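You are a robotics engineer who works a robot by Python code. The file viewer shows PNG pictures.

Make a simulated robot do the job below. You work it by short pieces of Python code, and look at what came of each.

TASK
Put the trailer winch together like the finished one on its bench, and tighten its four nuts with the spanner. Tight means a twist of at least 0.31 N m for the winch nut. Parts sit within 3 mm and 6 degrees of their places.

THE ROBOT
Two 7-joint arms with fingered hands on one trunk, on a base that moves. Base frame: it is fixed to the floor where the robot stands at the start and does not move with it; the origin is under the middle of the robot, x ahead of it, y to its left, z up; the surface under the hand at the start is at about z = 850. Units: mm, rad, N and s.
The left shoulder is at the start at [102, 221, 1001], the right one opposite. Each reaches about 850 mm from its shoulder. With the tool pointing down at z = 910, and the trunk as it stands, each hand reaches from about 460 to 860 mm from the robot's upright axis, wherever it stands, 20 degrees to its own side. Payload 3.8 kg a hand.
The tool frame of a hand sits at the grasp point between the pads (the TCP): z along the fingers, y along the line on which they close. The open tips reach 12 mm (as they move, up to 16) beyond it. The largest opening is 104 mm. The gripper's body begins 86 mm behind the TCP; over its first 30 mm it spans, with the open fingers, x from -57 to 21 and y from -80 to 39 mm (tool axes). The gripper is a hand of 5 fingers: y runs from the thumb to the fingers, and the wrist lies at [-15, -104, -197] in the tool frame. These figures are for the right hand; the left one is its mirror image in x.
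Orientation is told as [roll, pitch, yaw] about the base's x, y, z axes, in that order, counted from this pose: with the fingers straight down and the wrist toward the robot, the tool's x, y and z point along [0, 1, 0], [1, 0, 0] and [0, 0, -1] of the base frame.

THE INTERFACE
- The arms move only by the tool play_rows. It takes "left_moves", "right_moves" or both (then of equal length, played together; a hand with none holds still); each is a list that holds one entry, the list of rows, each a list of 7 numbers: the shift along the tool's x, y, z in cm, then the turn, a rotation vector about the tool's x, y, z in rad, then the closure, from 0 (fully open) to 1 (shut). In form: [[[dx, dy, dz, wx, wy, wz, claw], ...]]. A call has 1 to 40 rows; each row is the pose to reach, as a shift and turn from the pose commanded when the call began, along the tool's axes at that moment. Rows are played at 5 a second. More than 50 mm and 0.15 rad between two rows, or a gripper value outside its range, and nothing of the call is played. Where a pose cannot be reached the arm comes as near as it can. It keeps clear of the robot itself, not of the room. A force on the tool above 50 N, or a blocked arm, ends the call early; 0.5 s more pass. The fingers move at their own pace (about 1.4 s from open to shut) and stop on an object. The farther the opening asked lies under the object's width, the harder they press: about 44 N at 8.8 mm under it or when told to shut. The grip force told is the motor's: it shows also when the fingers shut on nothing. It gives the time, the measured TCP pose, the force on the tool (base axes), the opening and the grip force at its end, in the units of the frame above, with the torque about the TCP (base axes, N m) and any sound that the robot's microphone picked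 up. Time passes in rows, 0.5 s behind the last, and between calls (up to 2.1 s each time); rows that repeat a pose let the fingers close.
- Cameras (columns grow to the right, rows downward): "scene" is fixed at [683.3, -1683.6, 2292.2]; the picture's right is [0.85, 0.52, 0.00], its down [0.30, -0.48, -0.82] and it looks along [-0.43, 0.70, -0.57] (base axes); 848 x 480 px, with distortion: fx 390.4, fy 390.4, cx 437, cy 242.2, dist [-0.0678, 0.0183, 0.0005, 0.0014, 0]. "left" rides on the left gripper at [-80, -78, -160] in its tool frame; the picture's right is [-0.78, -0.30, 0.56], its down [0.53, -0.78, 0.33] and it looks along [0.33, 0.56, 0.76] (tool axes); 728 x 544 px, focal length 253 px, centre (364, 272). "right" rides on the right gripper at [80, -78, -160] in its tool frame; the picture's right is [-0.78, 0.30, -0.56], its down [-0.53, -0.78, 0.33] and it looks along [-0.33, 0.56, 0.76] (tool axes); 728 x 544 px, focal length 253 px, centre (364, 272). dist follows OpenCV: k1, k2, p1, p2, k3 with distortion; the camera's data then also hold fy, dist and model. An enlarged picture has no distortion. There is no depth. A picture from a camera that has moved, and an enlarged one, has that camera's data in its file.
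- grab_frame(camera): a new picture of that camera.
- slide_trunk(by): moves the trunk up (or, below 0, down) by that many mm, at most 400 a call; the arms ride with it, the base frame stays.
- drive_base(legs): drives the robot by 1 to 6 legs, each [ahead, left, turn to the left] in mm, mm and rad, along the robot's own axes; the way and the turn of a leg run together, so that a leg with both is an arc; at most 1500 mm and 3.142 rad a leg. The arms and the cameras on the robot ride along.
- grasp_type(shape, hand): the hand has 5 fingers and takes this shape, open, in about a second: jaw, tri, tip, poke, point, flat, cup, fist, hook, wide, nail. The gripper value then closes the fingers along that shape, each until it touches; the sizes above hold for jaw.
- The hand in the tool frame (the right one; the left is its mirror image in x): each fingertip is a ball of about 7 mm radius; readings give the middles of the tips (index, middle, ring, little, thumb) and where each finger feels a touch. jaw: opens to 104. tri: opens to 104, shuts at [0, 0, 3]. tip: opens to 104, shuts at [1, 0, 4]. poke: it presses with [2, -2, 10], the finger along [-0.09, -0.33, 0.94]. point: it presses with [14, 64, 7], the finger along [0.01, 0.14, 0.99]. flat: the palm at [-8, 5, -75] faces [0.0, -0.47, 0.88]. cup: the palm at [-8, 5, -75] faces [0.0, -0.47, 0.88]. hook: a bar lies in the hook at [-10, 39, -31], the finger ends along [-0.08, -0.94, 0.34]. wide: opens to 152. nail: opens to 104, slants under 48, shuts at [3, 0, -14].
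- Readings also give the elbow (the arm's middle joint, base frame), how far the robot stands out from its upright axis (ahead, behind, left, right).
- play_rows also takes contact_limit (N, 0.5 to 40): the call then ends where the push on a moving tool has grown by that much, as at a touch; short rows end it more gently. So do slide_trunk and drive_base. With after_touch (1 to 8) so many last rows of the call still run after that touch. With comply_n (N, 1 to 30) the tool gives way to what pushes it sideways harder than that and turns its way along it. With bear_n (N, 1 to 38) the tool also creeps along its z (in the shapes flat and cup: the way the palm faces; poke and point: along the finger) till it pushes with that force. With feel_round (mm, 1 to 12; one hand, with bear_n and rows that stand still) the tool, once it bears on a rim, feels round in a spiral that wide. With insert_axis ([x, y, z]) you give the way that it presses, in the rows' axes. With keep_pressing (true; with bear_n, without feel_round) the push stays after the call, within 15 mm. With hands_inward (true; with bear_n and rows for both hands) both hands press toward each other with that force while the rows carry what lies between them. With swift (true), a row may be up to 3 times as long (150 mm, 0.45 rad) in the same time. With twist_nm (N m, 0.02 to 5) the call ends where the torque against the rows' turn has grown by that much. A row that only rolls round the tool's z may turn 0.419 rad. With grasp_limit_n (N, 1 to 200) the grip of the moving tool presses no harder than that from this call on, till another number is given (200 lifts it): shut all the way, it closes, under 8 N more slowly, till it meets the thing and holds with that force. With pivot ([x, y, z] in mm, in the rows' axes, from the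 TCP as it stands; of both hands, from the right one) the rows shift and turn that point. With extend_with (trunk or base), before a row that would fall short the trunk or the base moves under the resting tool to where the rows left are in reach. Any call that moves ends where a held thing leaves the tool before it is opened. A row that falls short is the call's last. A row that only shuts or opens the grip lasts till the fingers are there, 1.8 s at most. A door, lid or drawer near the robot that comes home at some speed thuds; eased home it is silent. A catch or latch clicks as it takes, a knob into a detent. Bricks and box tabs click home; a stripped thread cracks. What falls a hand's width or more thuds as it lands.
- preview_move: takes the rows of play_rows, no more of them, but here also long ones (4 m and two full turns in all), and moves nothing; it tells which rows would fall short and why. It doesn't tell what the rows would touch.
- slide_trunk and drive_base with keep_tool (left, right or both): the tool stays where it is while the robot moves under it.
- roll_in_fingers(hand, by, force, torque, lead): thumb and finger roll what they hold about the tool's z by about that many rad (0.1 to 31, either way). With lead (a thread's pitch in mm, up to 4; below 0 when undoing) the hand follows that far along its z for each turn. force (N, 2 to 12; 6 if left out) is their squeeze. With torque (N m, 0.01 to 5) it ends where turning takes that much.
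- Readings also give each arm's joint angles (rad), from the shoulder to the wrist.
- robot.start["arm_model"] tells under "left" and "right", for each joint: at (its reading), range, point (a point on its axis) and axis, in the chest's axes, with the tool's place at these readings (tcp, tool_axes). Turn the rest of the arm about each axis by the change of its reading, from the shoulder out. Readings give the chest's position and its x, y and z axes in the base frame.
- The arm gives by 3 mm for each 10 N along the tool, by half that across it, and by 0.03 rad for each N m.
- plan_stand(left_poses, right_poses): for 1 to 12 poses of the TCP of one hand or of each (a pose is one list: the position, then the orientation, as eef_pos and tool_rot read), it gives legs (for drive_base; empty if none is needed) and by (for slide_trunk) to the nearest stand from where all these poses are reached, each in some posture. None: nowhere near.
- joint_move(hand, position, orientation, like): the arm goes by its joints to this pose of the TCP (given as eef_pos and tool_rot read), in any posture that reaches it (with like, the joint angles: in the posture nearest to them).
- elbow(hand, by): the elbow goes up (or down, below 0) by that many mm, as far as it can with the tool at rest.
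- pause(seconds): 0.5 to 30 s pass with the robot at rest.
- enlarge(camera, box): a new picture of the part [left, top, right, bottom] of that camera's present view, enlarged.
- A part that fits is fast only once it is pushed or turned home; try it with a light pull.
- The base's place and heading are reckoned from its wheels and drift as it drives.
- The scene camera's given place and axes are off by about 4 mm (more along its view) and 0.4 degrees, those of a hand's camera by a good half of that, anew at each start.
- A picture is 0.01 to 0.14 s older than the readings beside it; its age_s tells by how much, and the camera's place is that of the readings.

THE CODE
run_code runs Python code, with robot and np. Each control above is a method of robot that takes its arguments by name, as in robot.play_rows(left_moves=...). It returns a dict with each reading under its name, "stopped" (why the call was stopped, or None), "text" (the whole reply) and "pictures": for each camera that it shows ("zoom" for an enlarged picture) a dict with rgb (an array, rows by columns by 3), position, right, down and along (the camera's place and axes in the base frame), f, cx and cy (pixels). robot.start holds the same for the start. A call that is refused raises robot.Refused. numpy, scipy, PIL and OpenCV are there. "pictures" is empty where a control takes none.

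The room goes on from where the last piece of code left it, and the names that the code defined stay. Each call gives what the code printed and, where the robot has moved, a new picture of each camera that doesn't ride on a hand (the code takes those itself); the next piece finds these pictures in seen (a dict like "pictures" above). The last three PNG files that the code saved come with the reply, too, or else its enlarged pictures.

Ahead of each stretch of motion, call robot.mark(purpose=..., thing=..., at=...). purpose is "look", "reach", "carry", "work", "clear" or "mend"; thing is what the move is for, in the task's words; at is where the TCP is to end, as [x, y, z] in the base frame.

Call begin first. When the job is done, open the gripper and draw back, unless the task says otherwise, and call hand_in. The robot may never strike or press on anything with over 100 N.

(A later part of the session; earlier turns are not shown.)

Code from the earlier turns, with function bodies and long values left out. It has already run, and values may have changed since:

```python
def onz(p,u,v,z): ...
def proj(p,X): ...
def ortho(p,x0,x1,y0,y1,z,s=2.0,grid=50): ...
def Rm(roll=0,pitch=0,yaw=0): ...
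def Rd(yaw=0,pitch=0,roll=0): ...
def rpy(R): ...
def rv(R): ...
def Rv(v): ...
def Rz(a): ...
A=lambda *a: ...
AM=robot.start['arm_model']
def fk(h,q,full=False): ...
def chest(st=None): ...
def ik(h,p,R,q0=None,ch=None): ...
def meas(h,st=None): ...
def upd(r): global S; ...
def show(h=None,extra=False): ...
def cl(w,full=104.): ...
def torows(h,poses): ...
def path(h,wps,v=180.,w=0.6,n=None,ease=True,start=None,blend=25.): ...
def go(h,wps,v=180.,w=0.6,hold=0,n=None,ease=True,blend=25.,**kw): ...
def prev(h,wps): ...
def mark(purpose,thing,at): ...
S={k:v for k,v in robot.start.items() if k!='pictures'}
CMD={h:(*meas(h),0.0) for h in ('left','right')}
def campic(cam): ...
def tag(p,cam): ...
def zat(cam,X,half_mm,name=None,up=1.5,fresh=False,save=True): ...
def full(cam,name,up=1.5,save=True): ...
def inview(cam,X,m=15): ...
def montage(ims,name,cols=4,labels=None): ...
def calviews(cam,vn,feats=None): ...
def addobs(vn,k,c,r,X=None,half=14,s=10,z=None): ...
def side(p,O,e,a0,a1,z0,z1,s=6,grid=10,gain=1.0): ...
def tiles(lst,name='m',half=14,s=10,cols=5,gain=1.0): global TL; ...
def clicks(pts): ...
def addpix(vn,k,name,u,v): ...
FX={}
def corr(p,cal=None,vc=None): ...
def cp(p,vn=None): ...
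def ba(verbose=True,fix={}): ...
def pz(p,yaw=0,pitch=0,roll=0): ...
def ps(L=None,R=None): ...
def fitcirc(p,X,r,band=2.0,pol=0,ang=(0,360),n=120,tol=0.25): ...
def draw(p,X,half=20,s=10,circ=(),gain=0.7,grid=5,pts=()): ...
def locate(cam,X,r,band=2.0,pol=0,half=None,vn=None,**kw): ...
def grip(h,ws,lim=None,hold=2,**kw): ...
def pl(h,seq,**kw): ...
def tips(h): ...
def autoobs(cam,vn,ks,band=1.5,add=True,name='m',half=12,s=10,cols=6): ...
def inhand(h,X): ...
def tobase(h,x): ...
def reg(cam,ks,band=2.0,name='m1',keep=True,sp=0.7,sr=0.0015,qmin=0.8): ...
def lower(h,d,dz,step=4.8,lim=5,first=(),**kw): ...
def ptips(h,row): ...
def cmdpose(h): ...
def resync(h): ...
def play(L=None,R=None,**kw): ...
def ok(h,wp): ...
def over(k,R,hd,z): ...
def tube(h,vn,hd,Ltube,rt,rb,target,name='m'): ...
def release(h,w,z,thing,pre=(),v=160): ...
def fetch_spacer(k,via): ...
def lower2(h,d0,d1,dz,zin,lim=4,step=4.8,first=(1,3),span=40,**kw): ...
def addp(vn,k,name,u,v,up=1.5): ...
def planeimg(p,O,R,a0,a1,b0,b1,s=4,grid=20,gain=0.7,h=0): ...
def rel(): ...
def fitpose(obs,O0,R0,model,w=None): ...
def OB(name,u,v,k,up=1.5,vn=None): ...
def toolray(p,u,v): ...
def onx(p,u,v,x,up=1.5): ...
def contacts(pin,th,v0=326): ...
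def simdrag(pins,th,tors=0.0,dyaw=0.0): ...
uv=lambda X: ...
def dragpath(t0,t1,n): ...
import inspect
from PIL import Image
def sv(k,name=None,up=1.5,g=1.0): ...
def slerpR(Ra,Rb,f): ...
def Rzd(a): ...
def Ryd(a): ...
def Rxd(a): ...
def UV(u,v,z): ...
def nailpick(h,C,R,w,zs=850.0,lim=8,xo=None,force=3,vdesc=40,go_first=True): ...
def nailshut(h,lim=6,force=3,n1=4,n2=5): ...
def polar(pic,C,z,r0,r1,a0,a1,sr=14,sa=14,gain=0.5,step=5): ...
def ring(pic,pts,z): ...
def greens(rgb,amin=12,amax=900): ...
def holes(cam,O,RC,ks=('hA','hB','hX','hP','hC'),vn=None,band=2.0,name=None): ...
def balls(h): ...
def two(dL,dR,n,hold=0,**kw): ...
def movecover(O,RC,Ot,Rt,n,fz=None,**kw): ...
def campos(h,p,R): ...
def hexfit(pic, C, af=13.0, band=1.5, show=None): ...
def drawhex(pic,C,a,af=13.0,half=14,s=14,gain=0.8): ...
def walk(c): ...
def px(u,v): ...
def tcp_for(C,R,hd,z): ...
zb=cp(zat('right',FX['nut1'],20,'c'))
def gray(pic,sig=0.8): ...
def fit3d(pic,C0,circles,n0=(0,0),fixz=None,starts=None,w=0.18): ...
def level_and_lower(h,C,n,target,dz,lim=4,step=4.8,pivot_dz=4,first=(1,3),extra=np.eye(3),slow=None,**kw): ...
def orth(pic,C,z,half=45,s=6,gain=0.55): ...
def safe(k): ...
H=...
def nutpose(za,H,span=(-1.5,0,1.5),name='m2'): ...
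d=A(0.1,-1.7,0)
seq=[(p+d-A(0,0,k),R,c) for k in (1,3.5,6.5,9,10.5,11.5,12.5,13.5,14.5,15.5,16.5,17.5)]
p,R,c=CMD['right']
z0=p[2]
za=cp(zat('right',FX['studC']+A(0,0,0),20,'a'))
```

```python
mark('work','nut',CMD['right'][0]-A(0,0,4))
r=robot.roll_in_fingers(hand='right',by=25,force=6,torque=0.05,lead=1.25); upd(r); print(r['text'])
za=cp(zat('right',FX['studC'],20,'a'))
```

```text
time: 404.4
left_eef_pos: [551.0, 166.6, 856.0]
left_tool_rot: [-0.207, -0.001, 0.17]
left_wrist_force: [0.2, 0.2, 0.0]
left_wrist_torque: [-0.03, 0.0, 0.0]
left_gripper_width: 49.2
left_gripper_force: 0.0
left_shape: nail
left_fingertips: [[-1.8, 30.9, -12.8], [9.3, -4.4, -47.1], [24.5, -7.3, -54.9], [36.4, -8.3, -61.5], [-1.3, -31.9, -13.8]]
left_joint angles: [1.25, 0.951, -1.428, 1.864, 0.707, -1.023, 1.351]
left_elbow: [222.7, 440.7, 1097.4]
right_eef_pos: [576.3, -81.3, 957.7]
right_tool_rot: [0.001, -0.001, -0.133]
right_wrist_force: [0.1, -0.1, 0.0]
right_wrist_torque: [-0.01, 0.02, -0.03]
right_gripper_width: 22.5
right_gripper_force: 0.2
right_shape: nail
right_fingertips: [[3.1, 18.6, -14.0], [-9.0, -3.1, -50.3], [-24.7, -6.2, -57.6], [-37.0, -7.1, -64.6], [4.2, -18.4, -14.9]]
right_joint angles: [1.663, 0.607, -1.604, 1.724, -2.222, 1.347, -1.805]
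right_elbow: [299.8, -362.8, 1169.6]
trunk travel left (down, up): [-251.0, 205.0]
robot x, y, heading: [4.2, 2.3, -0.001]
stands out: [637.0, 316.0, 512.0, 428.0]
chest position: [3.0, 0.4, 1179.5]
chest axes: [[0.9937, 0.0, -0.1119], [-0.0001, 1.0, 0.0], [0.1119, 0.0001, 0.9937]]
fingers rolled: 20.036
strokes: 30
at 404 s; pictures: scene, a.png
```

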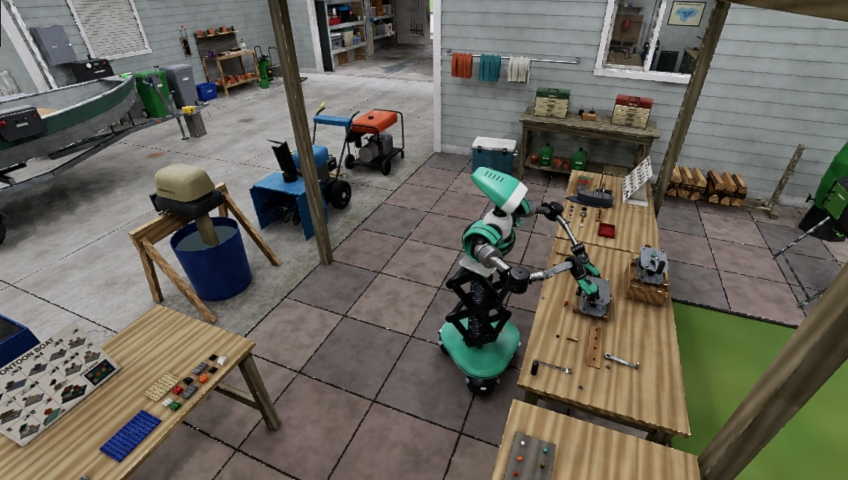

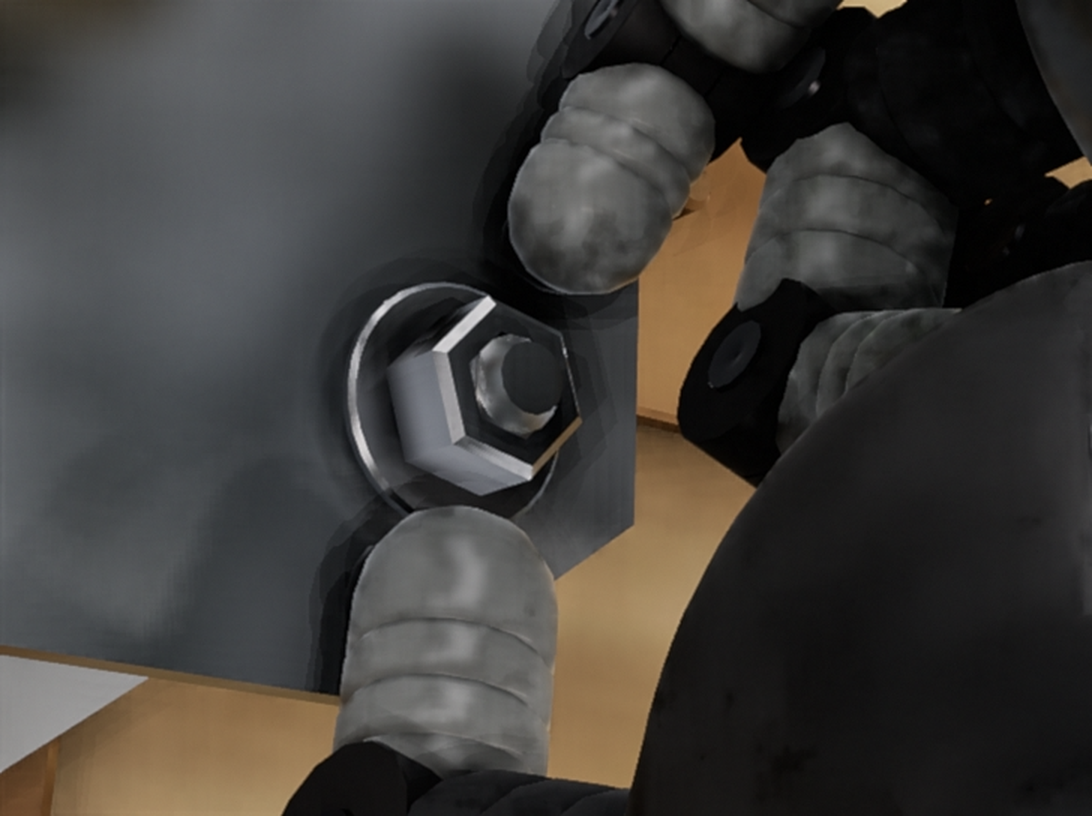

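```python
def nutz(cam,k,z0=974.5,zr=None,vn=None,name='m2'):
    z=cp(zat(cam,FX[k],16,'tmp',save=False),vn)
    Cs,rr,q=fitcirc(z,FX[k],2.97,1.5)
    o_=np.array(z['position']); G_=onz(z,*proj(z,A(Cs[0],Cs[1],FX[k][2]-2.5)),FX[k][2]-2.5)
    Ct,a,s=hexfit(z,G_,af=12.6,band=2.0)
    d=(Ct-o_)/(Ct-o_)[2]; dz=-((Ct-Cs)[:2]@d[:2])/(d[:2]@d[:2])
    print(k,'stud off',(Cs-FX[k])[:2].round(2),round(rr,2),round(q,2),'stud stands out',round(FX[k][2]-(Ct[2]+dz),2),'resid',np.linalg.norm((Ct+d*dz-Cs)[:2]).round(2),'flat az',round(a,1))
    montage([draw(z,Cs,12,12,[(Cs,rr)]),drawhex(z,Ct,a,af=12.6,half=12,s=12)],name); return a,Cs
nutz('right','studC')
r=robot.roll_in_fingers(hand='right',by=4,force=6,torque=0.05,lead=1.25); upd(r); print(r['text'].split('\n')[-4:], r['stopped']); show('right')
nutz('right','studC',name='m3'); zat('right',FX['studC'],20,'a');
```

```text
studC stud off [1.15 0.36] 3.57 0.68 stud stands out 4.33 resid 0.03 flat az 0.1
['chest position: [3.0, 0.3, 1179.5]', 'chest axes: [[0.9937, 0.0, -0.112], [0.0, 1.0, 0.0], [0.112, 0.0, 0.9937]]', 'fingers rolled: 4.049', 'strokes: 8'] None
right pos [574.8, -81.8, 956.4] rpy [ 0.  -0.1 -7.7] F [-0.1, 0.5, -0.4] T [0.02, 0.02, -0.01] w 18.4 gf 0.0 q [1.662, 0.607, -1.606, 1.724, -2.224, 1.346, -1.803]
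   | left_mean force: [0.01, -0.1, -0.04]
   | right_mean force: [1.02, -0.68, 0.65]
   | fingers rolled: 4.049
   | strokes: 8
studC stud off [0.22 0.34] 3.28 0.75 stud stands out 4.34 resid 0.15 flat az 54.8
at 424 s; pictures: scene, m2.png, m3.png, a.png
```

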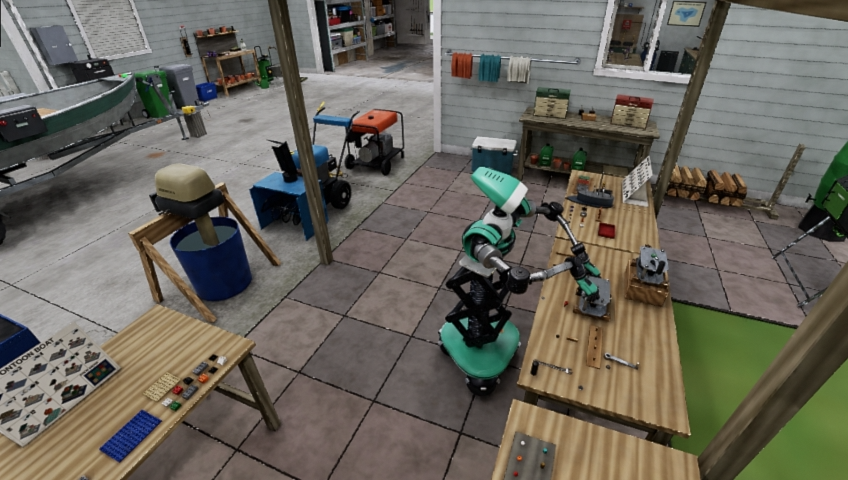

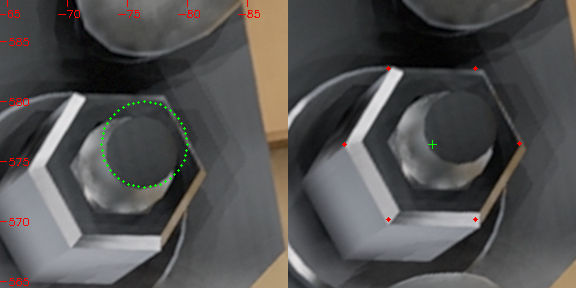

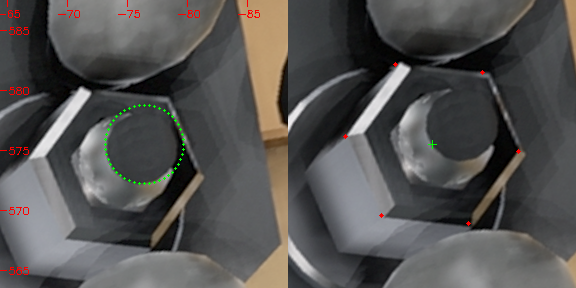

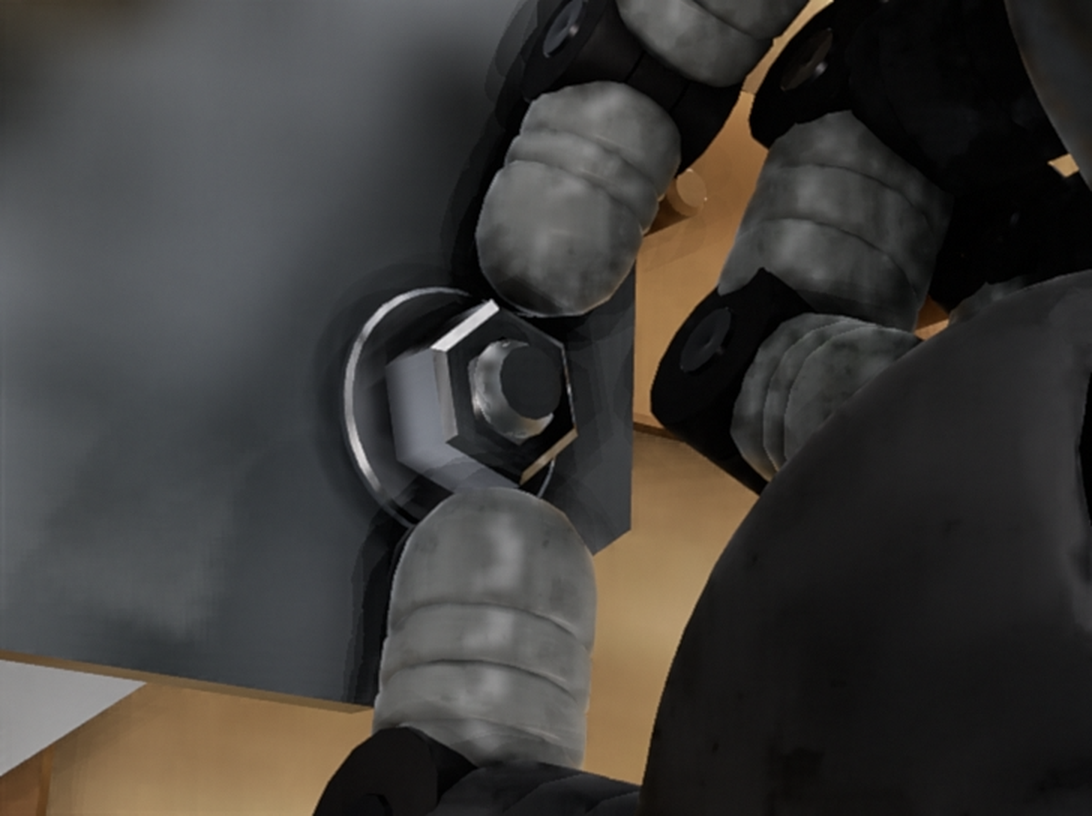

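```python
resync('right'); CMD['right']=(CMD['right'][0],CMD['right'][1],cl(18.4))
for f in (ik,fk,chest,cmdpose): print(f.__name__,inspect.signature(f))
import dis
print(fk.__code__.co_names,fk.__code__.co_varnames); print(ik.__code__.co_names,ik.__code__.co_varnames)
q=np.array(S['right_joint angles']); o=fk('right',q); print([np.round(x,1) for x in o])
PP=A(645.6,-64.8,986)
for h,(y1,y2) in (('right',(85,-80)),('left',(85,-80)),('left',(-95,100))):
    poses=[pz(A(478,-49,843),y1),pz(A(643.7,-54,985),y2),pz(A(643.7,-54,955),y2)]
    print(h,y1,y2,ps(**({'R':poses} if h=='right' else {'L':poses})).replace('\n',' '))
print(prev('left',[(A(551,166,1000),Rd(10),0.5),(A(470,0,980),Rd(60),0.5),(A(478,-49,843),Rd(85),0.5),(A(478,-49,990),Rd(60),0.5),(A(643.7,-54,1020),Rd(-60),0.5),(A(643.7,-54,955),Rd(-80),0.5)]).split('\n')[0])
```

```text
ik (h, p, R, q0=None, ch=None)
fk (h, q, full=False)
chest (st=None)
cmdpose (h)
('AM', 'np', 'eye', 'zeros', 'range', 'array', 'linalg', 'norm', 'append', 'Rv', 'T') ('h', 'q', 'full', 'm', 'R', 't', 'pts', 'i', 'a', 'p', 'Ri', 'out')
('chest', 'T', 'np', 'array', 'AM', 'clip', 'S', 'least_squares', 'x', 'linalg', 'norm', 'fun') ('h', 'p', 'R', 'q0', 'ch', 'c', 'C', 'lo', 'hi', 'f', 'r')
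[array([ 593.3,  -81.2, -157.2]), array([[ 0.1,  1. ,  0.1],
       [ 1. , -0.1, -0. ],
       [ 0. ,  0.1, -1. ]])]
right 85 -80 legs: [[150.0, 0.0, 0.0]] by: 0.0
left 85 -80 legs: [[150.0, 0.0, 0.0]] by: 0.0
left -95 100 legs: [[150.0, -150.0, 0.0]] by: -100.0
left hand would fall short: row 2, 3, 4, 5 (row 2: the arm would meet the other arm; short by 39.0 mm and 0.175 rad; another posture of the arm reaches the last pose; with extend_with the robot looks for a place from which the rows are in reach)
at 424 s; pictures: scene
```

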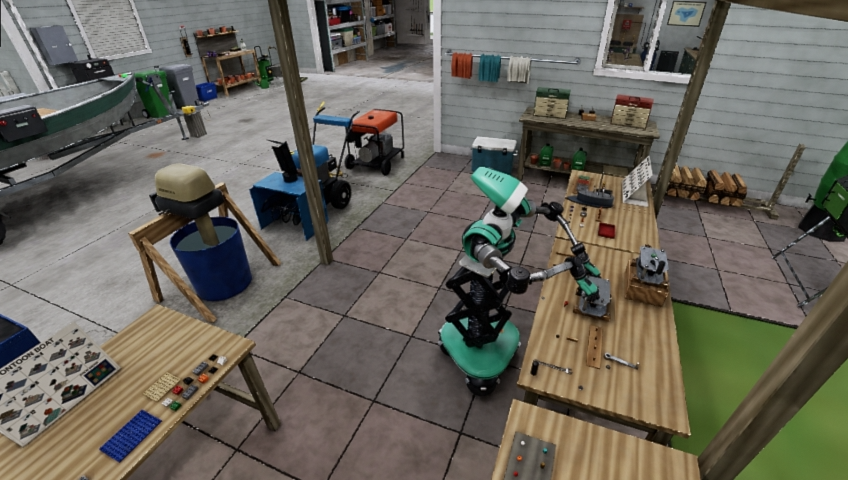

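```python
zs=cp(zat('scene',A(150,0,600),620,'b'))
im=side(zs,A(0,-60,0),A(1,0,0),-350,550,0,1300,s=0.9,grid=100,gain=0.6); Image.fromarray(im).save('m1.png')
zat('scene',A(500,-600,400),420,'c'); sv('c',g=0.6)
poses=[pz(A(478,-49,843),85),pz(A(643.7,-54,955),-80),pz(A(761,-350,845),16),pz(A(686,-525,845),5),pz(A(746,-299,865),45),pz(A(610,-31,1030),-45),pz(A(483,-548,905),-20),pz(A(630,-144,1090),0),pz(A(490,-485,843),-80),pz(UV(485,-125,846),-53,0,25),pz(UV(400,-125,846),-53,0,25),pz(A(633.7,111.5,960),20)]
print(ps(R=poses))
for p_ in poses: print(np.round(p_[:3]),round(np.degrees(p_[5])),ps(R=[p_]).replace('\n',' '))
```

```text
legs: [[75.0, -75.0, 0.0], [0.0, 0.0, 0.524]]
by: 0.0
[478. -49. 843.] 85 legs: [] by: 0.0
[644. -54. 955.] -80 legs: [[150.0, 0.0, 0.0]] by: 0.0
[ 761. -350.  845.] 16 legs: [[150.0, -75.0, 0.0]] by: 0.0
[ 686. -525.  845.] 5 legs: [[75.0, -75.0, 0.0]] by: -100.0
[ 746. -299.  865.] 45 legs: [[150.0, 0.0, 0.0]] by: -100.0
[ 610.  -31. 1030.] -45 legs: [[75.0, 0.0, 0.0]] by: 0.0
[ 483. -548.  905.] -20 legs: [] by: 0.0
[ 630. -144. 1090.] 0 legs: [] by: 0.0
[ 490. -485.  843.] -80 legs: [] by: 0.0
[499. -39. 846.] -53 legs: [] by: 0.0
[416. -54. 846.] -53 legs: [] by: 0.0
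[634. 112. 960.] 20 legs: [[75.0, 75.0, 0.0]] by: 0.0
at 424 s; pictures: scene, b.png, m1.png, c.png
```

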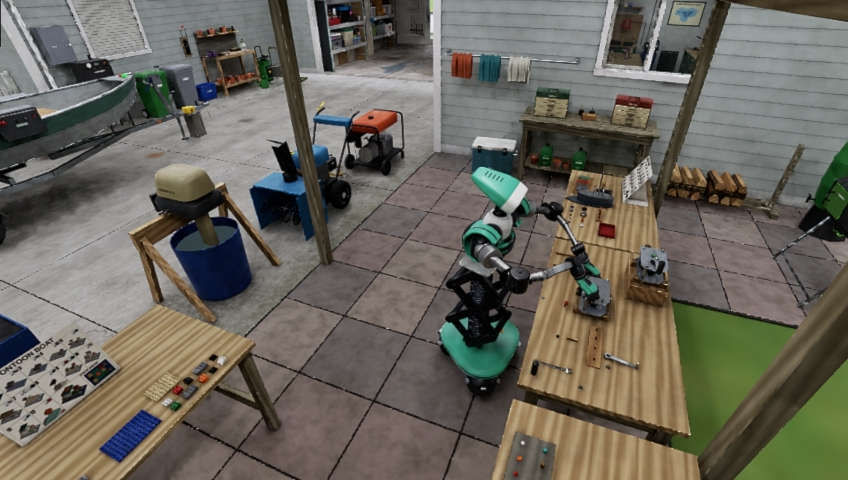

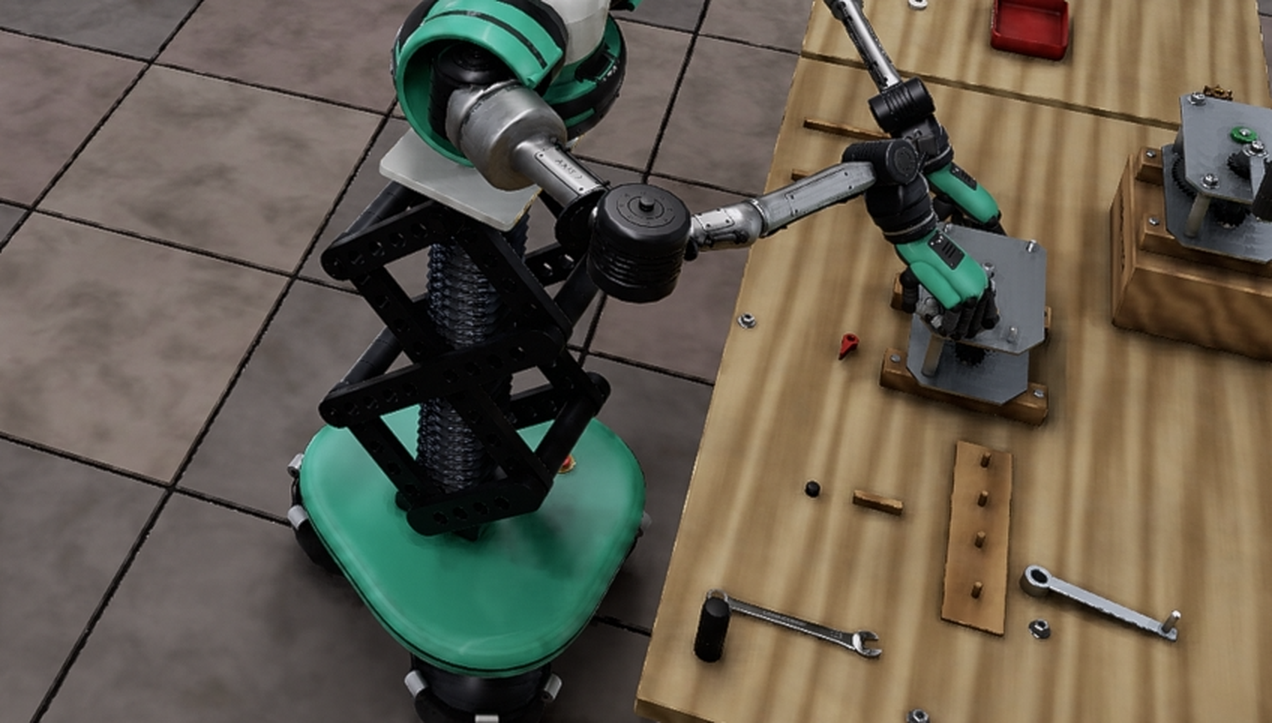

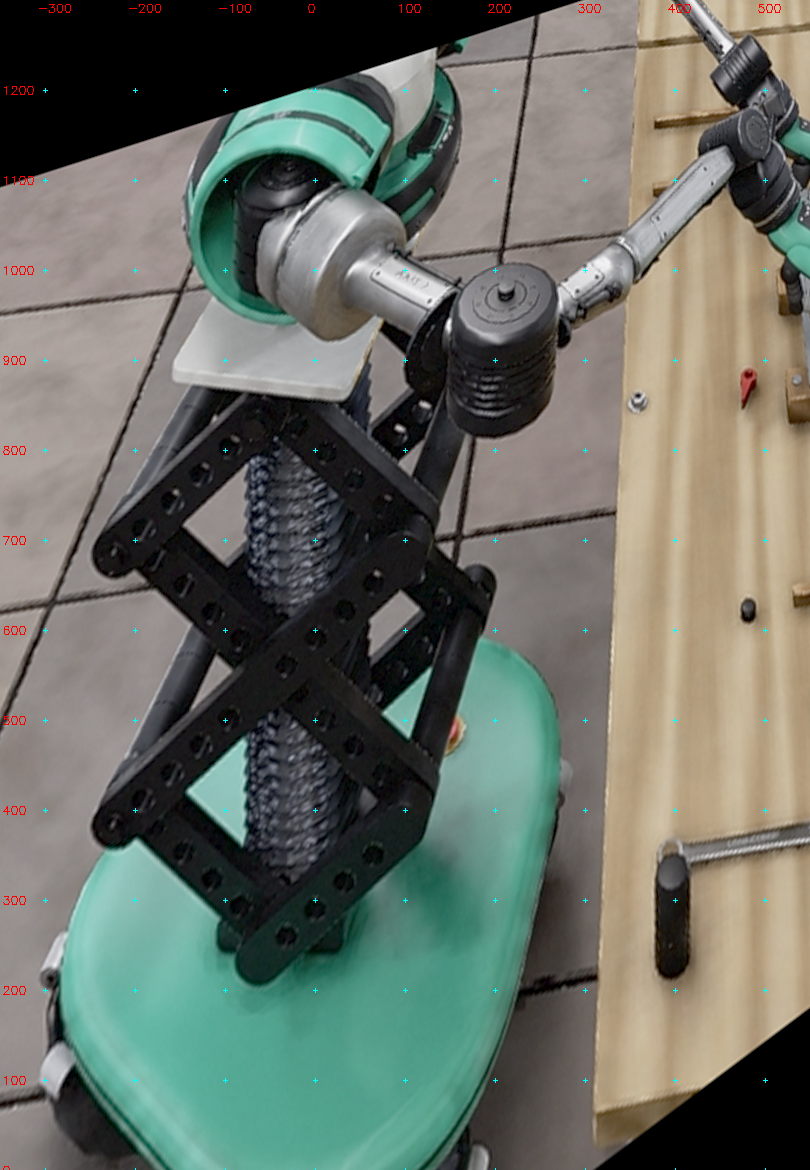

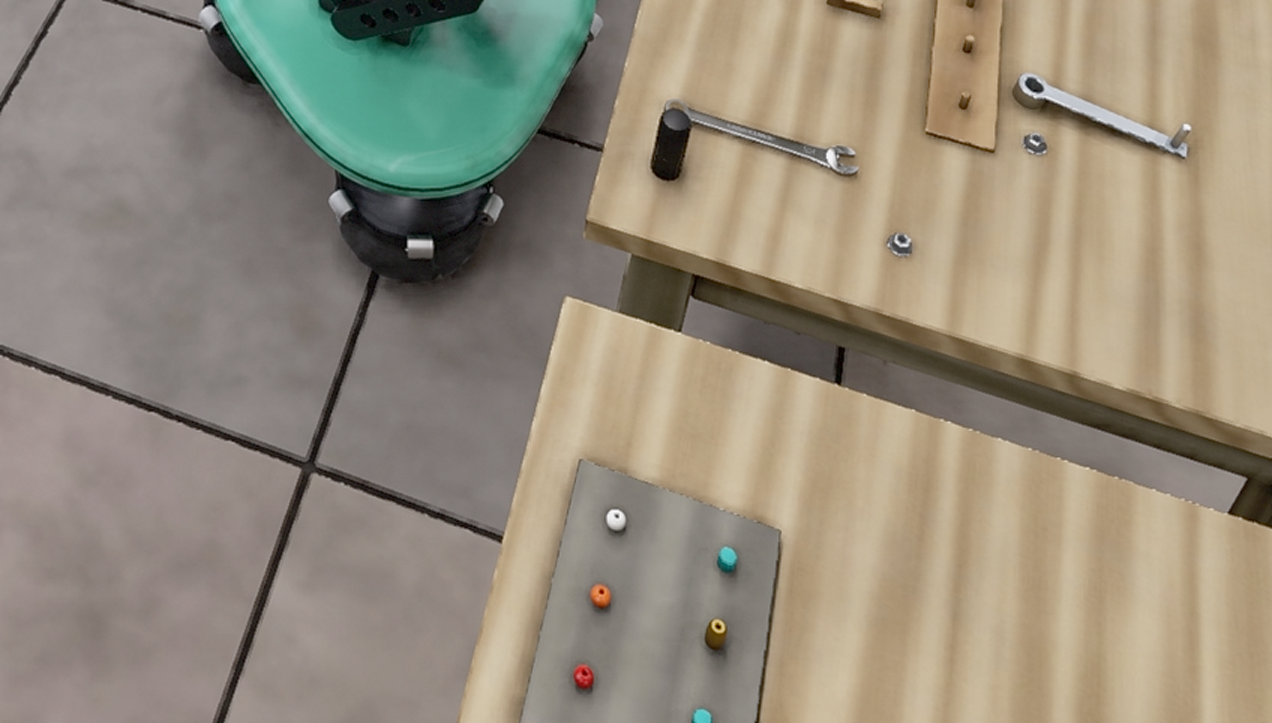

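```python
p,R,c=CMD['left']
t1=tcp_for(A(551.0,168.2,0),R,(-1.5,-0.3,-12),844.5)
pR,RR_,cR=CMD['right']
mark('reach','ratchet wheel',t1)
Ls=[(p+(t1-p)*f,R,c) for f in (0.15,0.4,0.65,0.85,1,1,1)]
Rs=[(pR+A(0,0,k),RR_,cl(26)) for k in (0.5,3,12,26,42,54,60)]
play(L=Ls,R=Rs); show()
p,R,c=CMD['left']; pl('left',[(p,R,c)]*2,bear_n=2.5)
p,R,c=CMD['left']; pl('left',[(p,R,1.0)]*5,bear_n=2.5,grasp_limit_n=9); show('left'); tips('left')
if 32<S['left_gripper_width']<46:
    p,R,c=CMD['left']; pl('left',[(p+A(0,0,k),R,1.0) for k in (3,8,16,24)]); show('left'); tips('left')
zat('left',tobase('left',(-1.5,0,-14)),36,'a'); zat('scene',A(560,80,920),60,'b')
```

```text
left pos [552.6, 169.0, 844.6] rpy [-11.7  -0.1   9.9] F [0.6, -0.3, -0.1] T [-0.03, -0.03, -0.01] w 47.9 gf 0.0 q [1.23, 0.949, -1.433, 1.852, 0.684, -1.002, 1.358]
right pos [574.7, -80.6, 1015.6] rpy [-0.2 -0.1 -7.6] F [1.0, -0.1, 0.2] T [-0.01, -0.03, -0.02] w 25.2 gf 0.1 q [1.747, 0.607, -1.539, 1.721, -2.124, 1.428, -1.866]
   | left joints allow a turn about the tool's z of: [0.698, -2.269]
   | right joints allow a turn about the tool's z of: [1.92, -0.873]
left pos [551.7, 165.7, 843.3] rpy [-11.7   0.2   9.8] F [-1.1, -0.5, 2.5] T [-0.02, 0.07, 0.0] w 34.7 gf 9.1 q [1.227, 0.944, -1.433, 1.848, 0.682, -1.0, 1.36]
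   | left_mean force: [-1.04, 0.14, 2.24]
   | left_touch: [[-1.8, 19.7, -13.2], -, -, -, [-0.6, -21.4, -11.9]]
   | right_mean force: [0.09, -0.01, 0.18]
   | left joints allow a turn about the tool's z of: [0.698, -2.443]
left tips [[-2.3, 24.6, -14.0], [8.5, -3.2, -57.8], [24.8, -6.3, -64.3], [35.8, -6.1, -70.4], [-1.3, -26.5, -14.7]]
left pos [552.4, 167.2, 866.6] rpy [-11.7   0.    9.7] F [-0.2, 0.0, -0.5] T [0.0, 0.01, -0.01] w 34.8 gf 8.8 q [1.255, 0.96, -1.407, 1.88, 0.724, -1.044, 1.337]
   | left_touch: [[-1.8, 20.4, -14.1], -, -, -, [-2.1, -20.1, -12.3]]
   | left joints allow a turn about the tool's z of: [0.698, -2.269]
left tips [[-2.3, 24.6, -14.0], [8.5, -3.2, -57.8], [24.9, -5.7, -64.6], [37.0, -5.4, -70.5], [-1.3, -26.5, -14.7]]
at 429 s; pictures: scene, a.png, b.png
```

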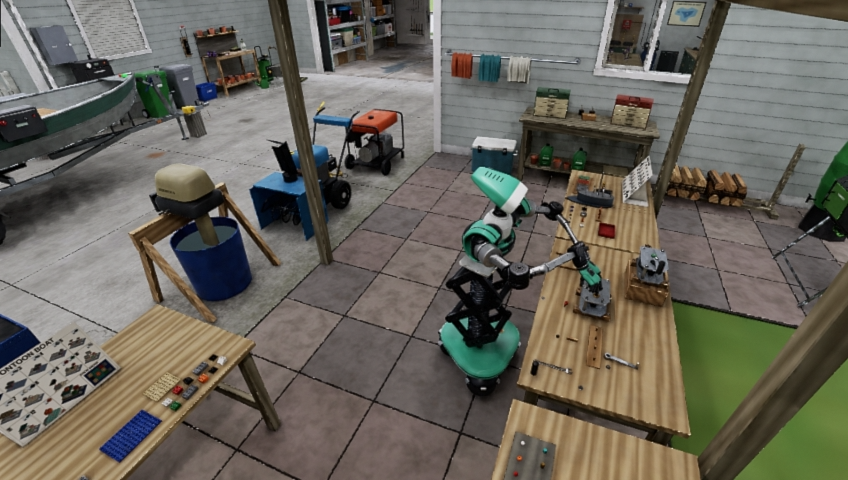

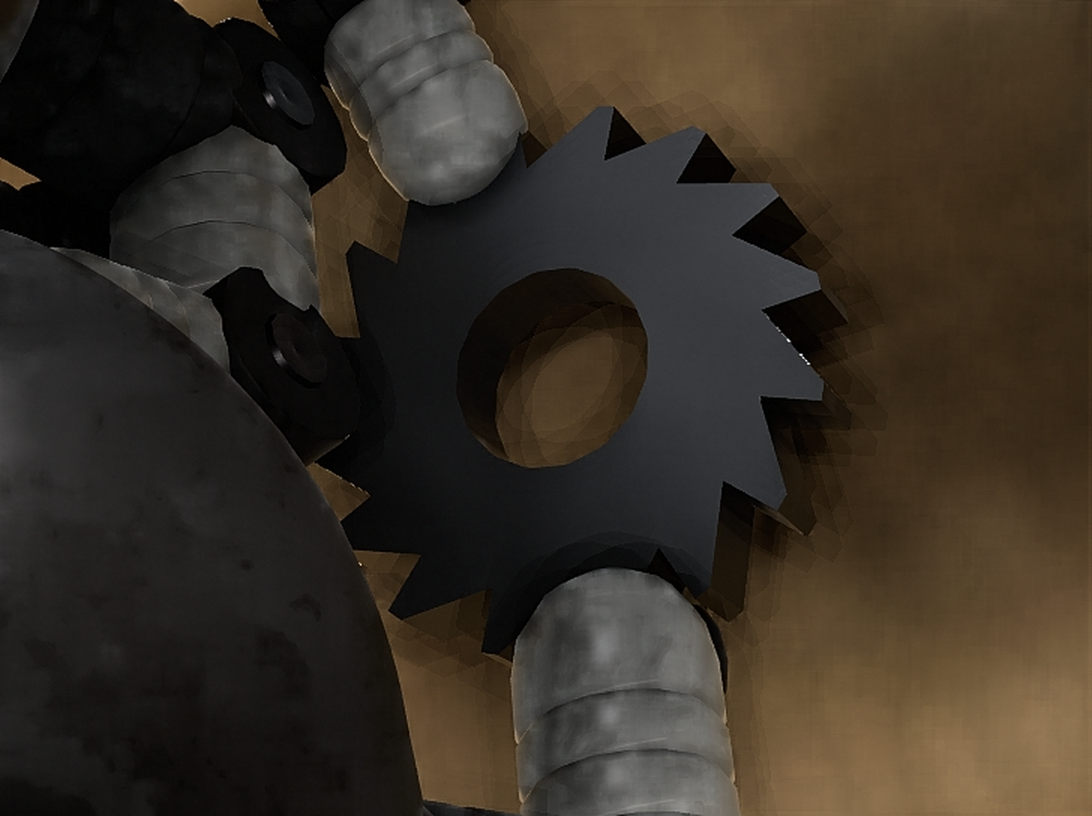

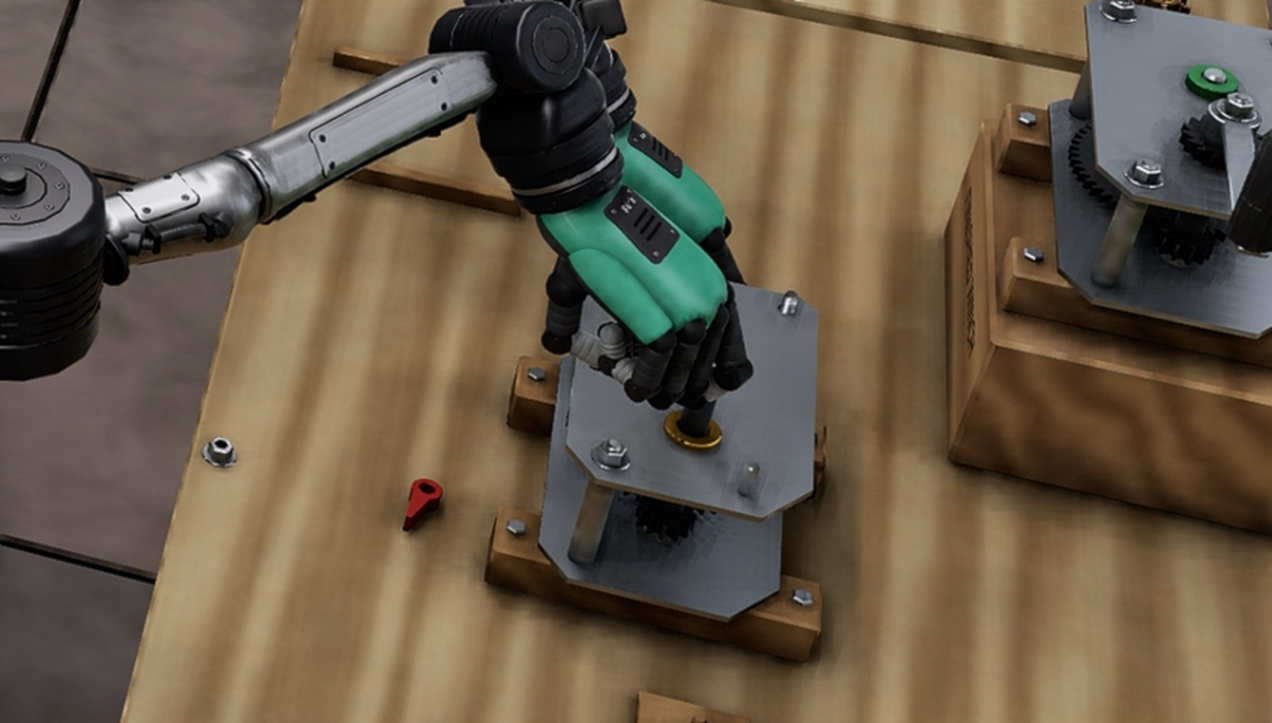

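```python
cc,CC=chest()
def fkb(h,q):
    o=fk(h,q); return cc+CC@o[0],CC@o[1]
qn=np.array(S['right_joint angles']); print(fkb('right',qn)[0].round(1),meas('right')[0])
print(AM['right']['range'])
for yaw,T_ in ((41,A(361,-65,905)),(101,A(361,-65,905))):
  for q0 in ([1.5,1.0,-1.75,2.3,0.6,-1.2,1.0],[1.7,1.3,-1.75,2.3,1.2,-1.0,0.0]):
    o=ik('right',T_,Rd(yaw),q0=np.array(q0)); print(yaw,[np.round(x,2) for x in o])
q1=np.array(ik('right',A(361,-65,905),Rd(41),q0=np.array([1.7,1.3,-1.75,2.3,1.2,-1.0,0.0]))[0])
for f_ in np.linspace(0,1,11):
    p_,R_=fkb('right',qn+(q1-qn)*f_); print(round(f_,1),p_.round(0),'z',R_[:,2].round(2),'cam',(p_+R_@A(80,-78,-160)).round(0))
```

```text
[ 574.4  -81.4 1016.3] [ 574.8  -80.8 1015.6]
[[-1.15192, 2.96706], [-0.40143, 2.56563], [-2.56563, 2.56563], [0.03491, 2.51327], [-2.86234, 2.86234], [-2.00713, 2.00713], [-3.00197, 3.00197]]
41 [array([ 1.53,  1.06, -1.7 ,  2.44,  0.85, -0.99,  0.85]), np.float64(0.0), np.float64(0.0)]
41 [array([ 1.49,  1.06, -1.66,  2.44,  0.84, -1.  ,  0.84]), np.float64(0.0), np.float64(0.0)]
101 [array([ 1.35,  0.97, -1.43,  2.08,  1.78, -1.05, -0.78]), np.float64(0.0), np.float64(0.0)]
101 [array([ 1.48,  0.97, -1.57,  2.08,  1.84, -0.99, -0.8 ]), np.float64(0.0), np.float64(0.0)]
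0.0 [ 574.  -81. 1016.] z [ 0. -0. -1.] cam [ 507.    9. 1176.]
0.1 [ 520.   -6. 1000.] z [-0.19  0.44 -0.88] cam [ 498.    8. 1194.]
0.2 [ 468.   56. 1020.] z [-0.32  0.78 -0.54] cam [ 501.  -11. 1200.]
0.3 [ 436.   95. 1063.] z [-0.25  0.96 -0.1 ] cam [ 509.  -40. 1184.]
0.4 [ 433.  108. 1106.] z [0.02 0.96 0.26] cam [ 506.  -69. 1143.]
0.5 [ 452.  100. 1131.] z [0.41 0.82 0.39] cam [ 479.  -90. 1091.]
0.6 [ 479.   75. 1122.] z [0.76 0.6  0.23] cam [ 428.  -97. 1046.]
0.7 [ 493.   42. 1082.] z [ 0.92  0.37 -0.14] cam [ 365.  -92. 1024.]
0.8 [ 481.    6. 1021.] z [ 0.8   0.19 -0.57] cam [ 306.  -80. 1027.]
0.9 [436. -30. 956.] z [ 0.46  0.06 -0.89] cam [ 267.  -66. 1047.]
1.0 [361. -65. 905.] z [ 0. -0. -1.] cam [ 250.  -56. 1065.]
at 429 s; pictures: none, as the robot has not moved
```

```python
import inspect
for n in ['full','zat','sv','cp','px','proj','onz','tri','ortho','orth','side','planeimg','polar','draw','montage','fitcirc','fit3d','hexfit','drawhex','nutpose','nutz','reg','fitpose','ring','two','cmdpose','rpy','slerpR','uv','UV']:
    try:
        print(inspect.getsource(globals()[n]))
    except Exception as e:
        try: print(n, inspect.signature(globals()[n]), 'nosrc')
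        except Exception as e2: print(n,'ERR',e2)
show('left'); show('right')
print(S.keys())
print(S['text'])
full('scene','scene'); full('left','left'); full('right','right')
```

```text
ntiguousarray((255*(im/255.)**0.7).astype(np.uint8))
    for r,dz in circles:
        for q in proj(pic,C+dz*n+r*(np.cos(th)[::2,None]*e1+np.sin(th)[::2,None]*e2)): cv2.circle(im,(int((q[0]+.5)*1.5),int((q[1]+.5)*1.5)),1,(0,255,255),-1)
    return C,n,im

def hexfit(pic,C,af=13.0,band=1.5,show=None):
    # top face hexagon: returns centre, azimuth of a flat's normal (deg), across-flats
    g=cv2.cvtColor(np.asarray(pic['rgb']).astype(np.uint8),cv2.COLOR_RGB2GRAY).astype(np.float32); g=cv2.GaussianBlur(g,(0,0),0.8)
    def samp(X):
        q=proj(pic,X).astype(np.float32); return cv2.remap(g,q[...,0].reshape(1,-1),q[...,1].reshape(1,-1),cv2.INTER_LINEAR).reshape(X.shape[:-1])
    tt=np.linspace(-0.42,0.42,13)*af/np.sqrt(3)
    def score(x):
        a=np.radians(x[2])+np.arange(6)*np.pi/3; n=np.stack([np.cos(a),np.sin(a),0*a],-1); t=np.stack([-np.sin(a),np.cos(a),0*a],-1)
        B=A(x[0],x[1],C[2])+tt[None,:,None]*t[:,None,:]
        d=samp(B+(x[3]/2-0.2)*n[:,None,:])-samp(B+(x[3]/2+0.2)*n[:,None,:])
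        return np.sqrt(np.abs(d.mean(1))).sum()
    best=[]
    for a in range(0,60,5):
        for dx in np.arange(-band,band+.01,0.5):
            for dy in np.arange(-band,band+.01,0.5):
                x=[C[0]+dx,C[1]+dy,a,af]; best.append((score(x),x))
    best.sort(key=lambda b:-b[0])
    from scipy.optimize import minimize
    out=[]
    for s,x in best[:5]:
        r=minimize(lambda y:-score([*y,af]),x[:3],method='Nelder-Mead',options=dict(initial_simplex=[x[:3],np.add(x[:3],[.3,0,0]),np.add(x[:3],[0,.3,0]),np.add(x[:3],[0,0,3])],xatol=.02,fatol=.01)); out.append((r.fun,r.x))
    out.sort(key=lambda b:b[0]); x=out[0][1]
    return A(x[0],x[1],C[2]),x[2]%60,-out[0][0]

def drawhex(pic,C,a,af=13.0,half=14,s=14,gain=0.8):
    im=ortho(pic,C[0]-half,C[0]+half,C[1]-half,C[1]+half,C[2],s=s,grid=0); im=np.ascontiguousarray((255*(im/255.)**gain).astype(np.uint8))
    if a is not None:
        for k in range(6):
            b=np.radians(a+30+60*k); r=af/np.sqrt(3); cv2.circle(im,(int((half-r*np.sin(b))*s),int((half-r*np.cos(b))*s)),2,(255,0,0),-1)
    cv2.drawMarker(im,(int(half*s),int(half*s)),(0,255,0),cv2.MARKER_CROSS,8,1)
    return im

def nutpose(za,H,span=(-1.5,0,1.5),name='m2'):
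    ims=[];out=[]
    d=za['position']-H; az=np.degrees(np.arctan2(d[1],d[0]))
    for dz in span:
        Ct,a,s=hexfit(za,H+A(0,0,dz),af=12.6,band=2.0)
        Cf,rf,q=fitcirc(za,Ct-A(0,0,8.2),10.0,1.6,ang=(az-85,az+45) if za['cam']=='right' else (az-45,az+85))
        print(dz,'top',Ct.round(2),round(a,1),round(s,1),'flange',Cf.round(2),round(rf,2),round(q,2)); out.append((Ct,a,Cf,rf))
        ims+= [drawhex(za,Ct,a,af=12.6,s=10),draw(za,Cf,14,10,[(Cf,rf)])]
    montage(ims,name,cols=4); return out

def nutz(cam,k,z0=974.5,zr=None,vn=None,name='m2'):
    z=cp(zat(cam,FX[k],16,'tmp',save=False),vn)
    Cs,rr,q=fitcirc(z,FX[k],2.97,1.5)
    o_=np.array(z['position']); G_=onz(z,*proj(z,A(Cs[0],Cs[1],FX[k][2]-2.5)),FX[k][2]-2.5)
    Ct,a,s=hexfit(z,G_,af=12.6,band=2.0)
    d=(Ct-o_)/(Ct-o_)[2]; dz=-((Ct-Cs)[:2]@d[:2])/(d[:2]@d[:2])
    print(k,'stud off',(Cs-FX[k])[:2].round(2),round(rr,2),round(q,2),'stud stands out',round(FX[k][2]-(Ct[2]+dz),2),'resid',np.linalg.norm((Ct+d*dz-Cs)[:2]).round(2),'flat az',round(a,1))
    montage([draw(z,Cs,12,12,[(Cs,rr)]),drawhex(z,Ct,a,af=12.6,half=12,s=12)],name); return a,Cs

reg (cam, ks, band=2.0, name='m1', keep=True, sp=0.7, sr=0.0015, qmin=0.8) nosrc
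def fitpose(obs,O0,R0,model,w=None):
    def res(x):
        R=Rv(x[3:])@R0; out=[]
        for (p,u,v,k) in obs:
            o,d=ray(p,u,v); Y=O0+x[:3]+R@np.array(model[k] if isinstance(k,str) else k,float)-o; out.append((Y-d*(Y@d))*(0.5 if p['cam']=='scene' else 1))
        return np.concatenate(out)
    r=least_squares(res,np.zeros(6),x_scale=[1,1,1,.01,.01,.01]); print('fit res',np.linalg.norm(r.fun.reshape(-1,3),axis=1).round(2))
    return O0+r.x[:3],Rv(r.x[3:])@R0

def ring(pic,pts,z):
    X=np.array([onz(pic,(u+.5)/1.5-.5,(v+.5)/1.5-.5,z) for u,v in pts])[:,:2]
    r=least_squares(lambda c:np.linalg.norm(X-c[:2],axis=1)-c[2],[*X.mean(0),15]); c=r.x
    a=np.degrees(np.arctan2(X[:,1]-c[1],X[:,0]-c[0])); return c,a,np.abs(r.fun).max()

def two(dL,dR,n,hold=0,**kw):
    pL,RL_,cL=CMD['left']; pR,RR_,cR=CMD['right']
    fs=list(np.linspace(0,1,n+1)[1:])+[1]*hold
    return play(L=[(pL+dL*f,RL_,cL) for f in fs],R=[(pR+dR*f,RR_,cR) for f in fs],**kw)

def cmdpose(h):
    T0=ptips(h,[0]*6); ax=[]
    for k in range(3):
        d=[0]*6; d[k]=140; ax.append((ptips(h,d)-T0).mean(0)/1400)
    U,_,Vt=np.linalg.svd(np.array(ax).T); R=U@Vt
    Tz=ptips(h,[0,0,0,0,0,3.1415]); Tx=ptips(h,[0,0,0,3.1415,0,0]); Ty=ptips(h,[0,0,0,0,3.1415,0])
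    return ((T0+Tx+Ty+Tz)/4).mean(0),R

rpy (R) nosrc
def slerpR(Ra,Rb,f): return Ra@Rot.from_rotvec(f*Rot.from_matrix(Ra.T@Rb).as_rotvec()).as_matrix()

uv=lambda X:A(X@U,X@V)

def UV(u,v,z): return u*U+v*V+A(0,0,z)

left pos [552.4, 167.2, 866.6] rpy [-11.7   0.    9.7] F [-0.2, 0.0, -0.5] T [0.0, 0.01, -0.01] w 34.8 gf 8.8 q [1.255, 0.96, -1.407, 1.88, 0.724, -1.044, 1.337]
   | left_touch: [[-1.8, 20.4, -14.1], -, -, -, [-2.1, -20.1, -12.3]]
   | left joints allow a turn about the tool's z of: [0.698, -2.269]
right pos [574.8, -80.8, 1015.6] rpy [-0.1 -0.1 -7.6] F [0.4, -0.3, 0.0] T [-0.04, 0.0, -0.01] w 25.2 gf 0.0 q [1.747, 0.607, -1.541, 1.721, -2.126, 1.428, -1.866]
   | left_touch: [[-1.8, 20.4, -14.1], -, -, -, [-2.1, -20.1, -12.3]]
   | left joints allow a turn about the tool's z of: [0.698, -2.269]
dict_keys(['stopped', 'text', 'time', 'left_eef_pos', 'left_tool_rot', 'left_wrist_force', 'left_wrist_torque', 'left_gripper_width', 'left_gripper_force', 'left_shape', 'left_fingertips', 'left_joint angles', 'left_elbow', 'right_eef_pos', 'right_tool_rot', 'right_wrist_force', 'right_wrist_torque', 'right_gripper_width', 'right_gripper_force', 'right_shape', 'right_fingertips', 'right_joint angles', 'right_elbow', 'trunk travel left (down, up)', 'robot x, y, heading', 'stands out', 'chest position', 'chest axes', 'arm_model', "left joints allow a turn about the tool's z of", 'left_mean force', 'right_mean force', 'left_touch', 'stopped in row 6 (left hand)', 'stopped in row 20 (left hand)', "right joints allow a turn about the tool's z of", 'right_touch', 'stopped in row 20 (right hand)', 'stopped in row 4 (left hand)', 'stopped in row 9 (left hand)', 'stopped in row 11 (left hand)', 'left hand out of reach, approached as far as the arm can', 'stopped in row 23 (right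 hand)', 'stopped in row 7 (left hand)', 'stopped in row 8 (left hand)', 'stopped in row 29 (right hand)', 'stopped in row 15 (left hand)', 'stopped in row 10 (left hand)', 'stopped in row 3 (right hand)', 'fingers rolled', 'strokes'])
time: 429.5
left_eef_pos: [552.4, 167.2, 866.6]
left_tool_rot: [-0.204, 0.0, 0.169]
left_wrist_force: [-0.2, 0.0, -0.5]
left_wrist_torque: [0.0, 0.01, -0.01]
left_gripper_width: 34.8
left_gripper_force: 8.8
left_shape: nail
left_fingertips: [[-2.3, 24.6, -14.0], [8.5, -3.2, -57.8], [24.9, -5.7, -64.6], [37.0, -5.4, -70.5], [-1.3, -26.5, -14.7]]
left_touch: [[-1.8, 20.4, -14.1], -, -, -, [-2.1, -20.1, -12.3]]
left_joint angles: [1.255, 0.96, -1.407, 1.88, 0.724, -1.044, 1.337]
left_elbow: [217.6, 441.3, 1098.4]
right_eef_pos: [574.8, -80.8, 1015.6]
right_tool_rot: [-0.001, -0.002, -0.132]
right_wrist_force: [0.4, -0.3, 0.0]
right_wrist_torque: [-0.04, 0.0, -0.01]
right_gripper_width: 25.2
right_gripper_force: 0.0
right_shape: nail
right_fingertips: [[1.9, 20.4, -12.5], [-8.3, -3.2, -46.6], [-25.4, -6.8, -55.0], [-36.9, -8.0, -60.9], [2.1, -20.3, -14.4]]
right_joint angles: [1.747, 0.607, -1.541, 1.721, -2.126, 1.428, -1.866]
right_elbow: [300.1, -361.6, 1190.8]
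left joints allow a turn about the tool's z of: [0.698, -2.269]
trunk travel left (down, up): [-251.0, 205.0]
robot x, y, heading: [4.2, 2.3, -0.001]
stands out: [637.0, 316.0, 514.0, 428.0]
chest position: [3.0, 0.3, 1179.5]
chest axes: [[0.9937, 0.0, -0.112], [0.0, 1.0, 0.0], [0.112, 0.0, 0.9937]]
at 429 s; pictures: scene.png, left.png, right.png
```

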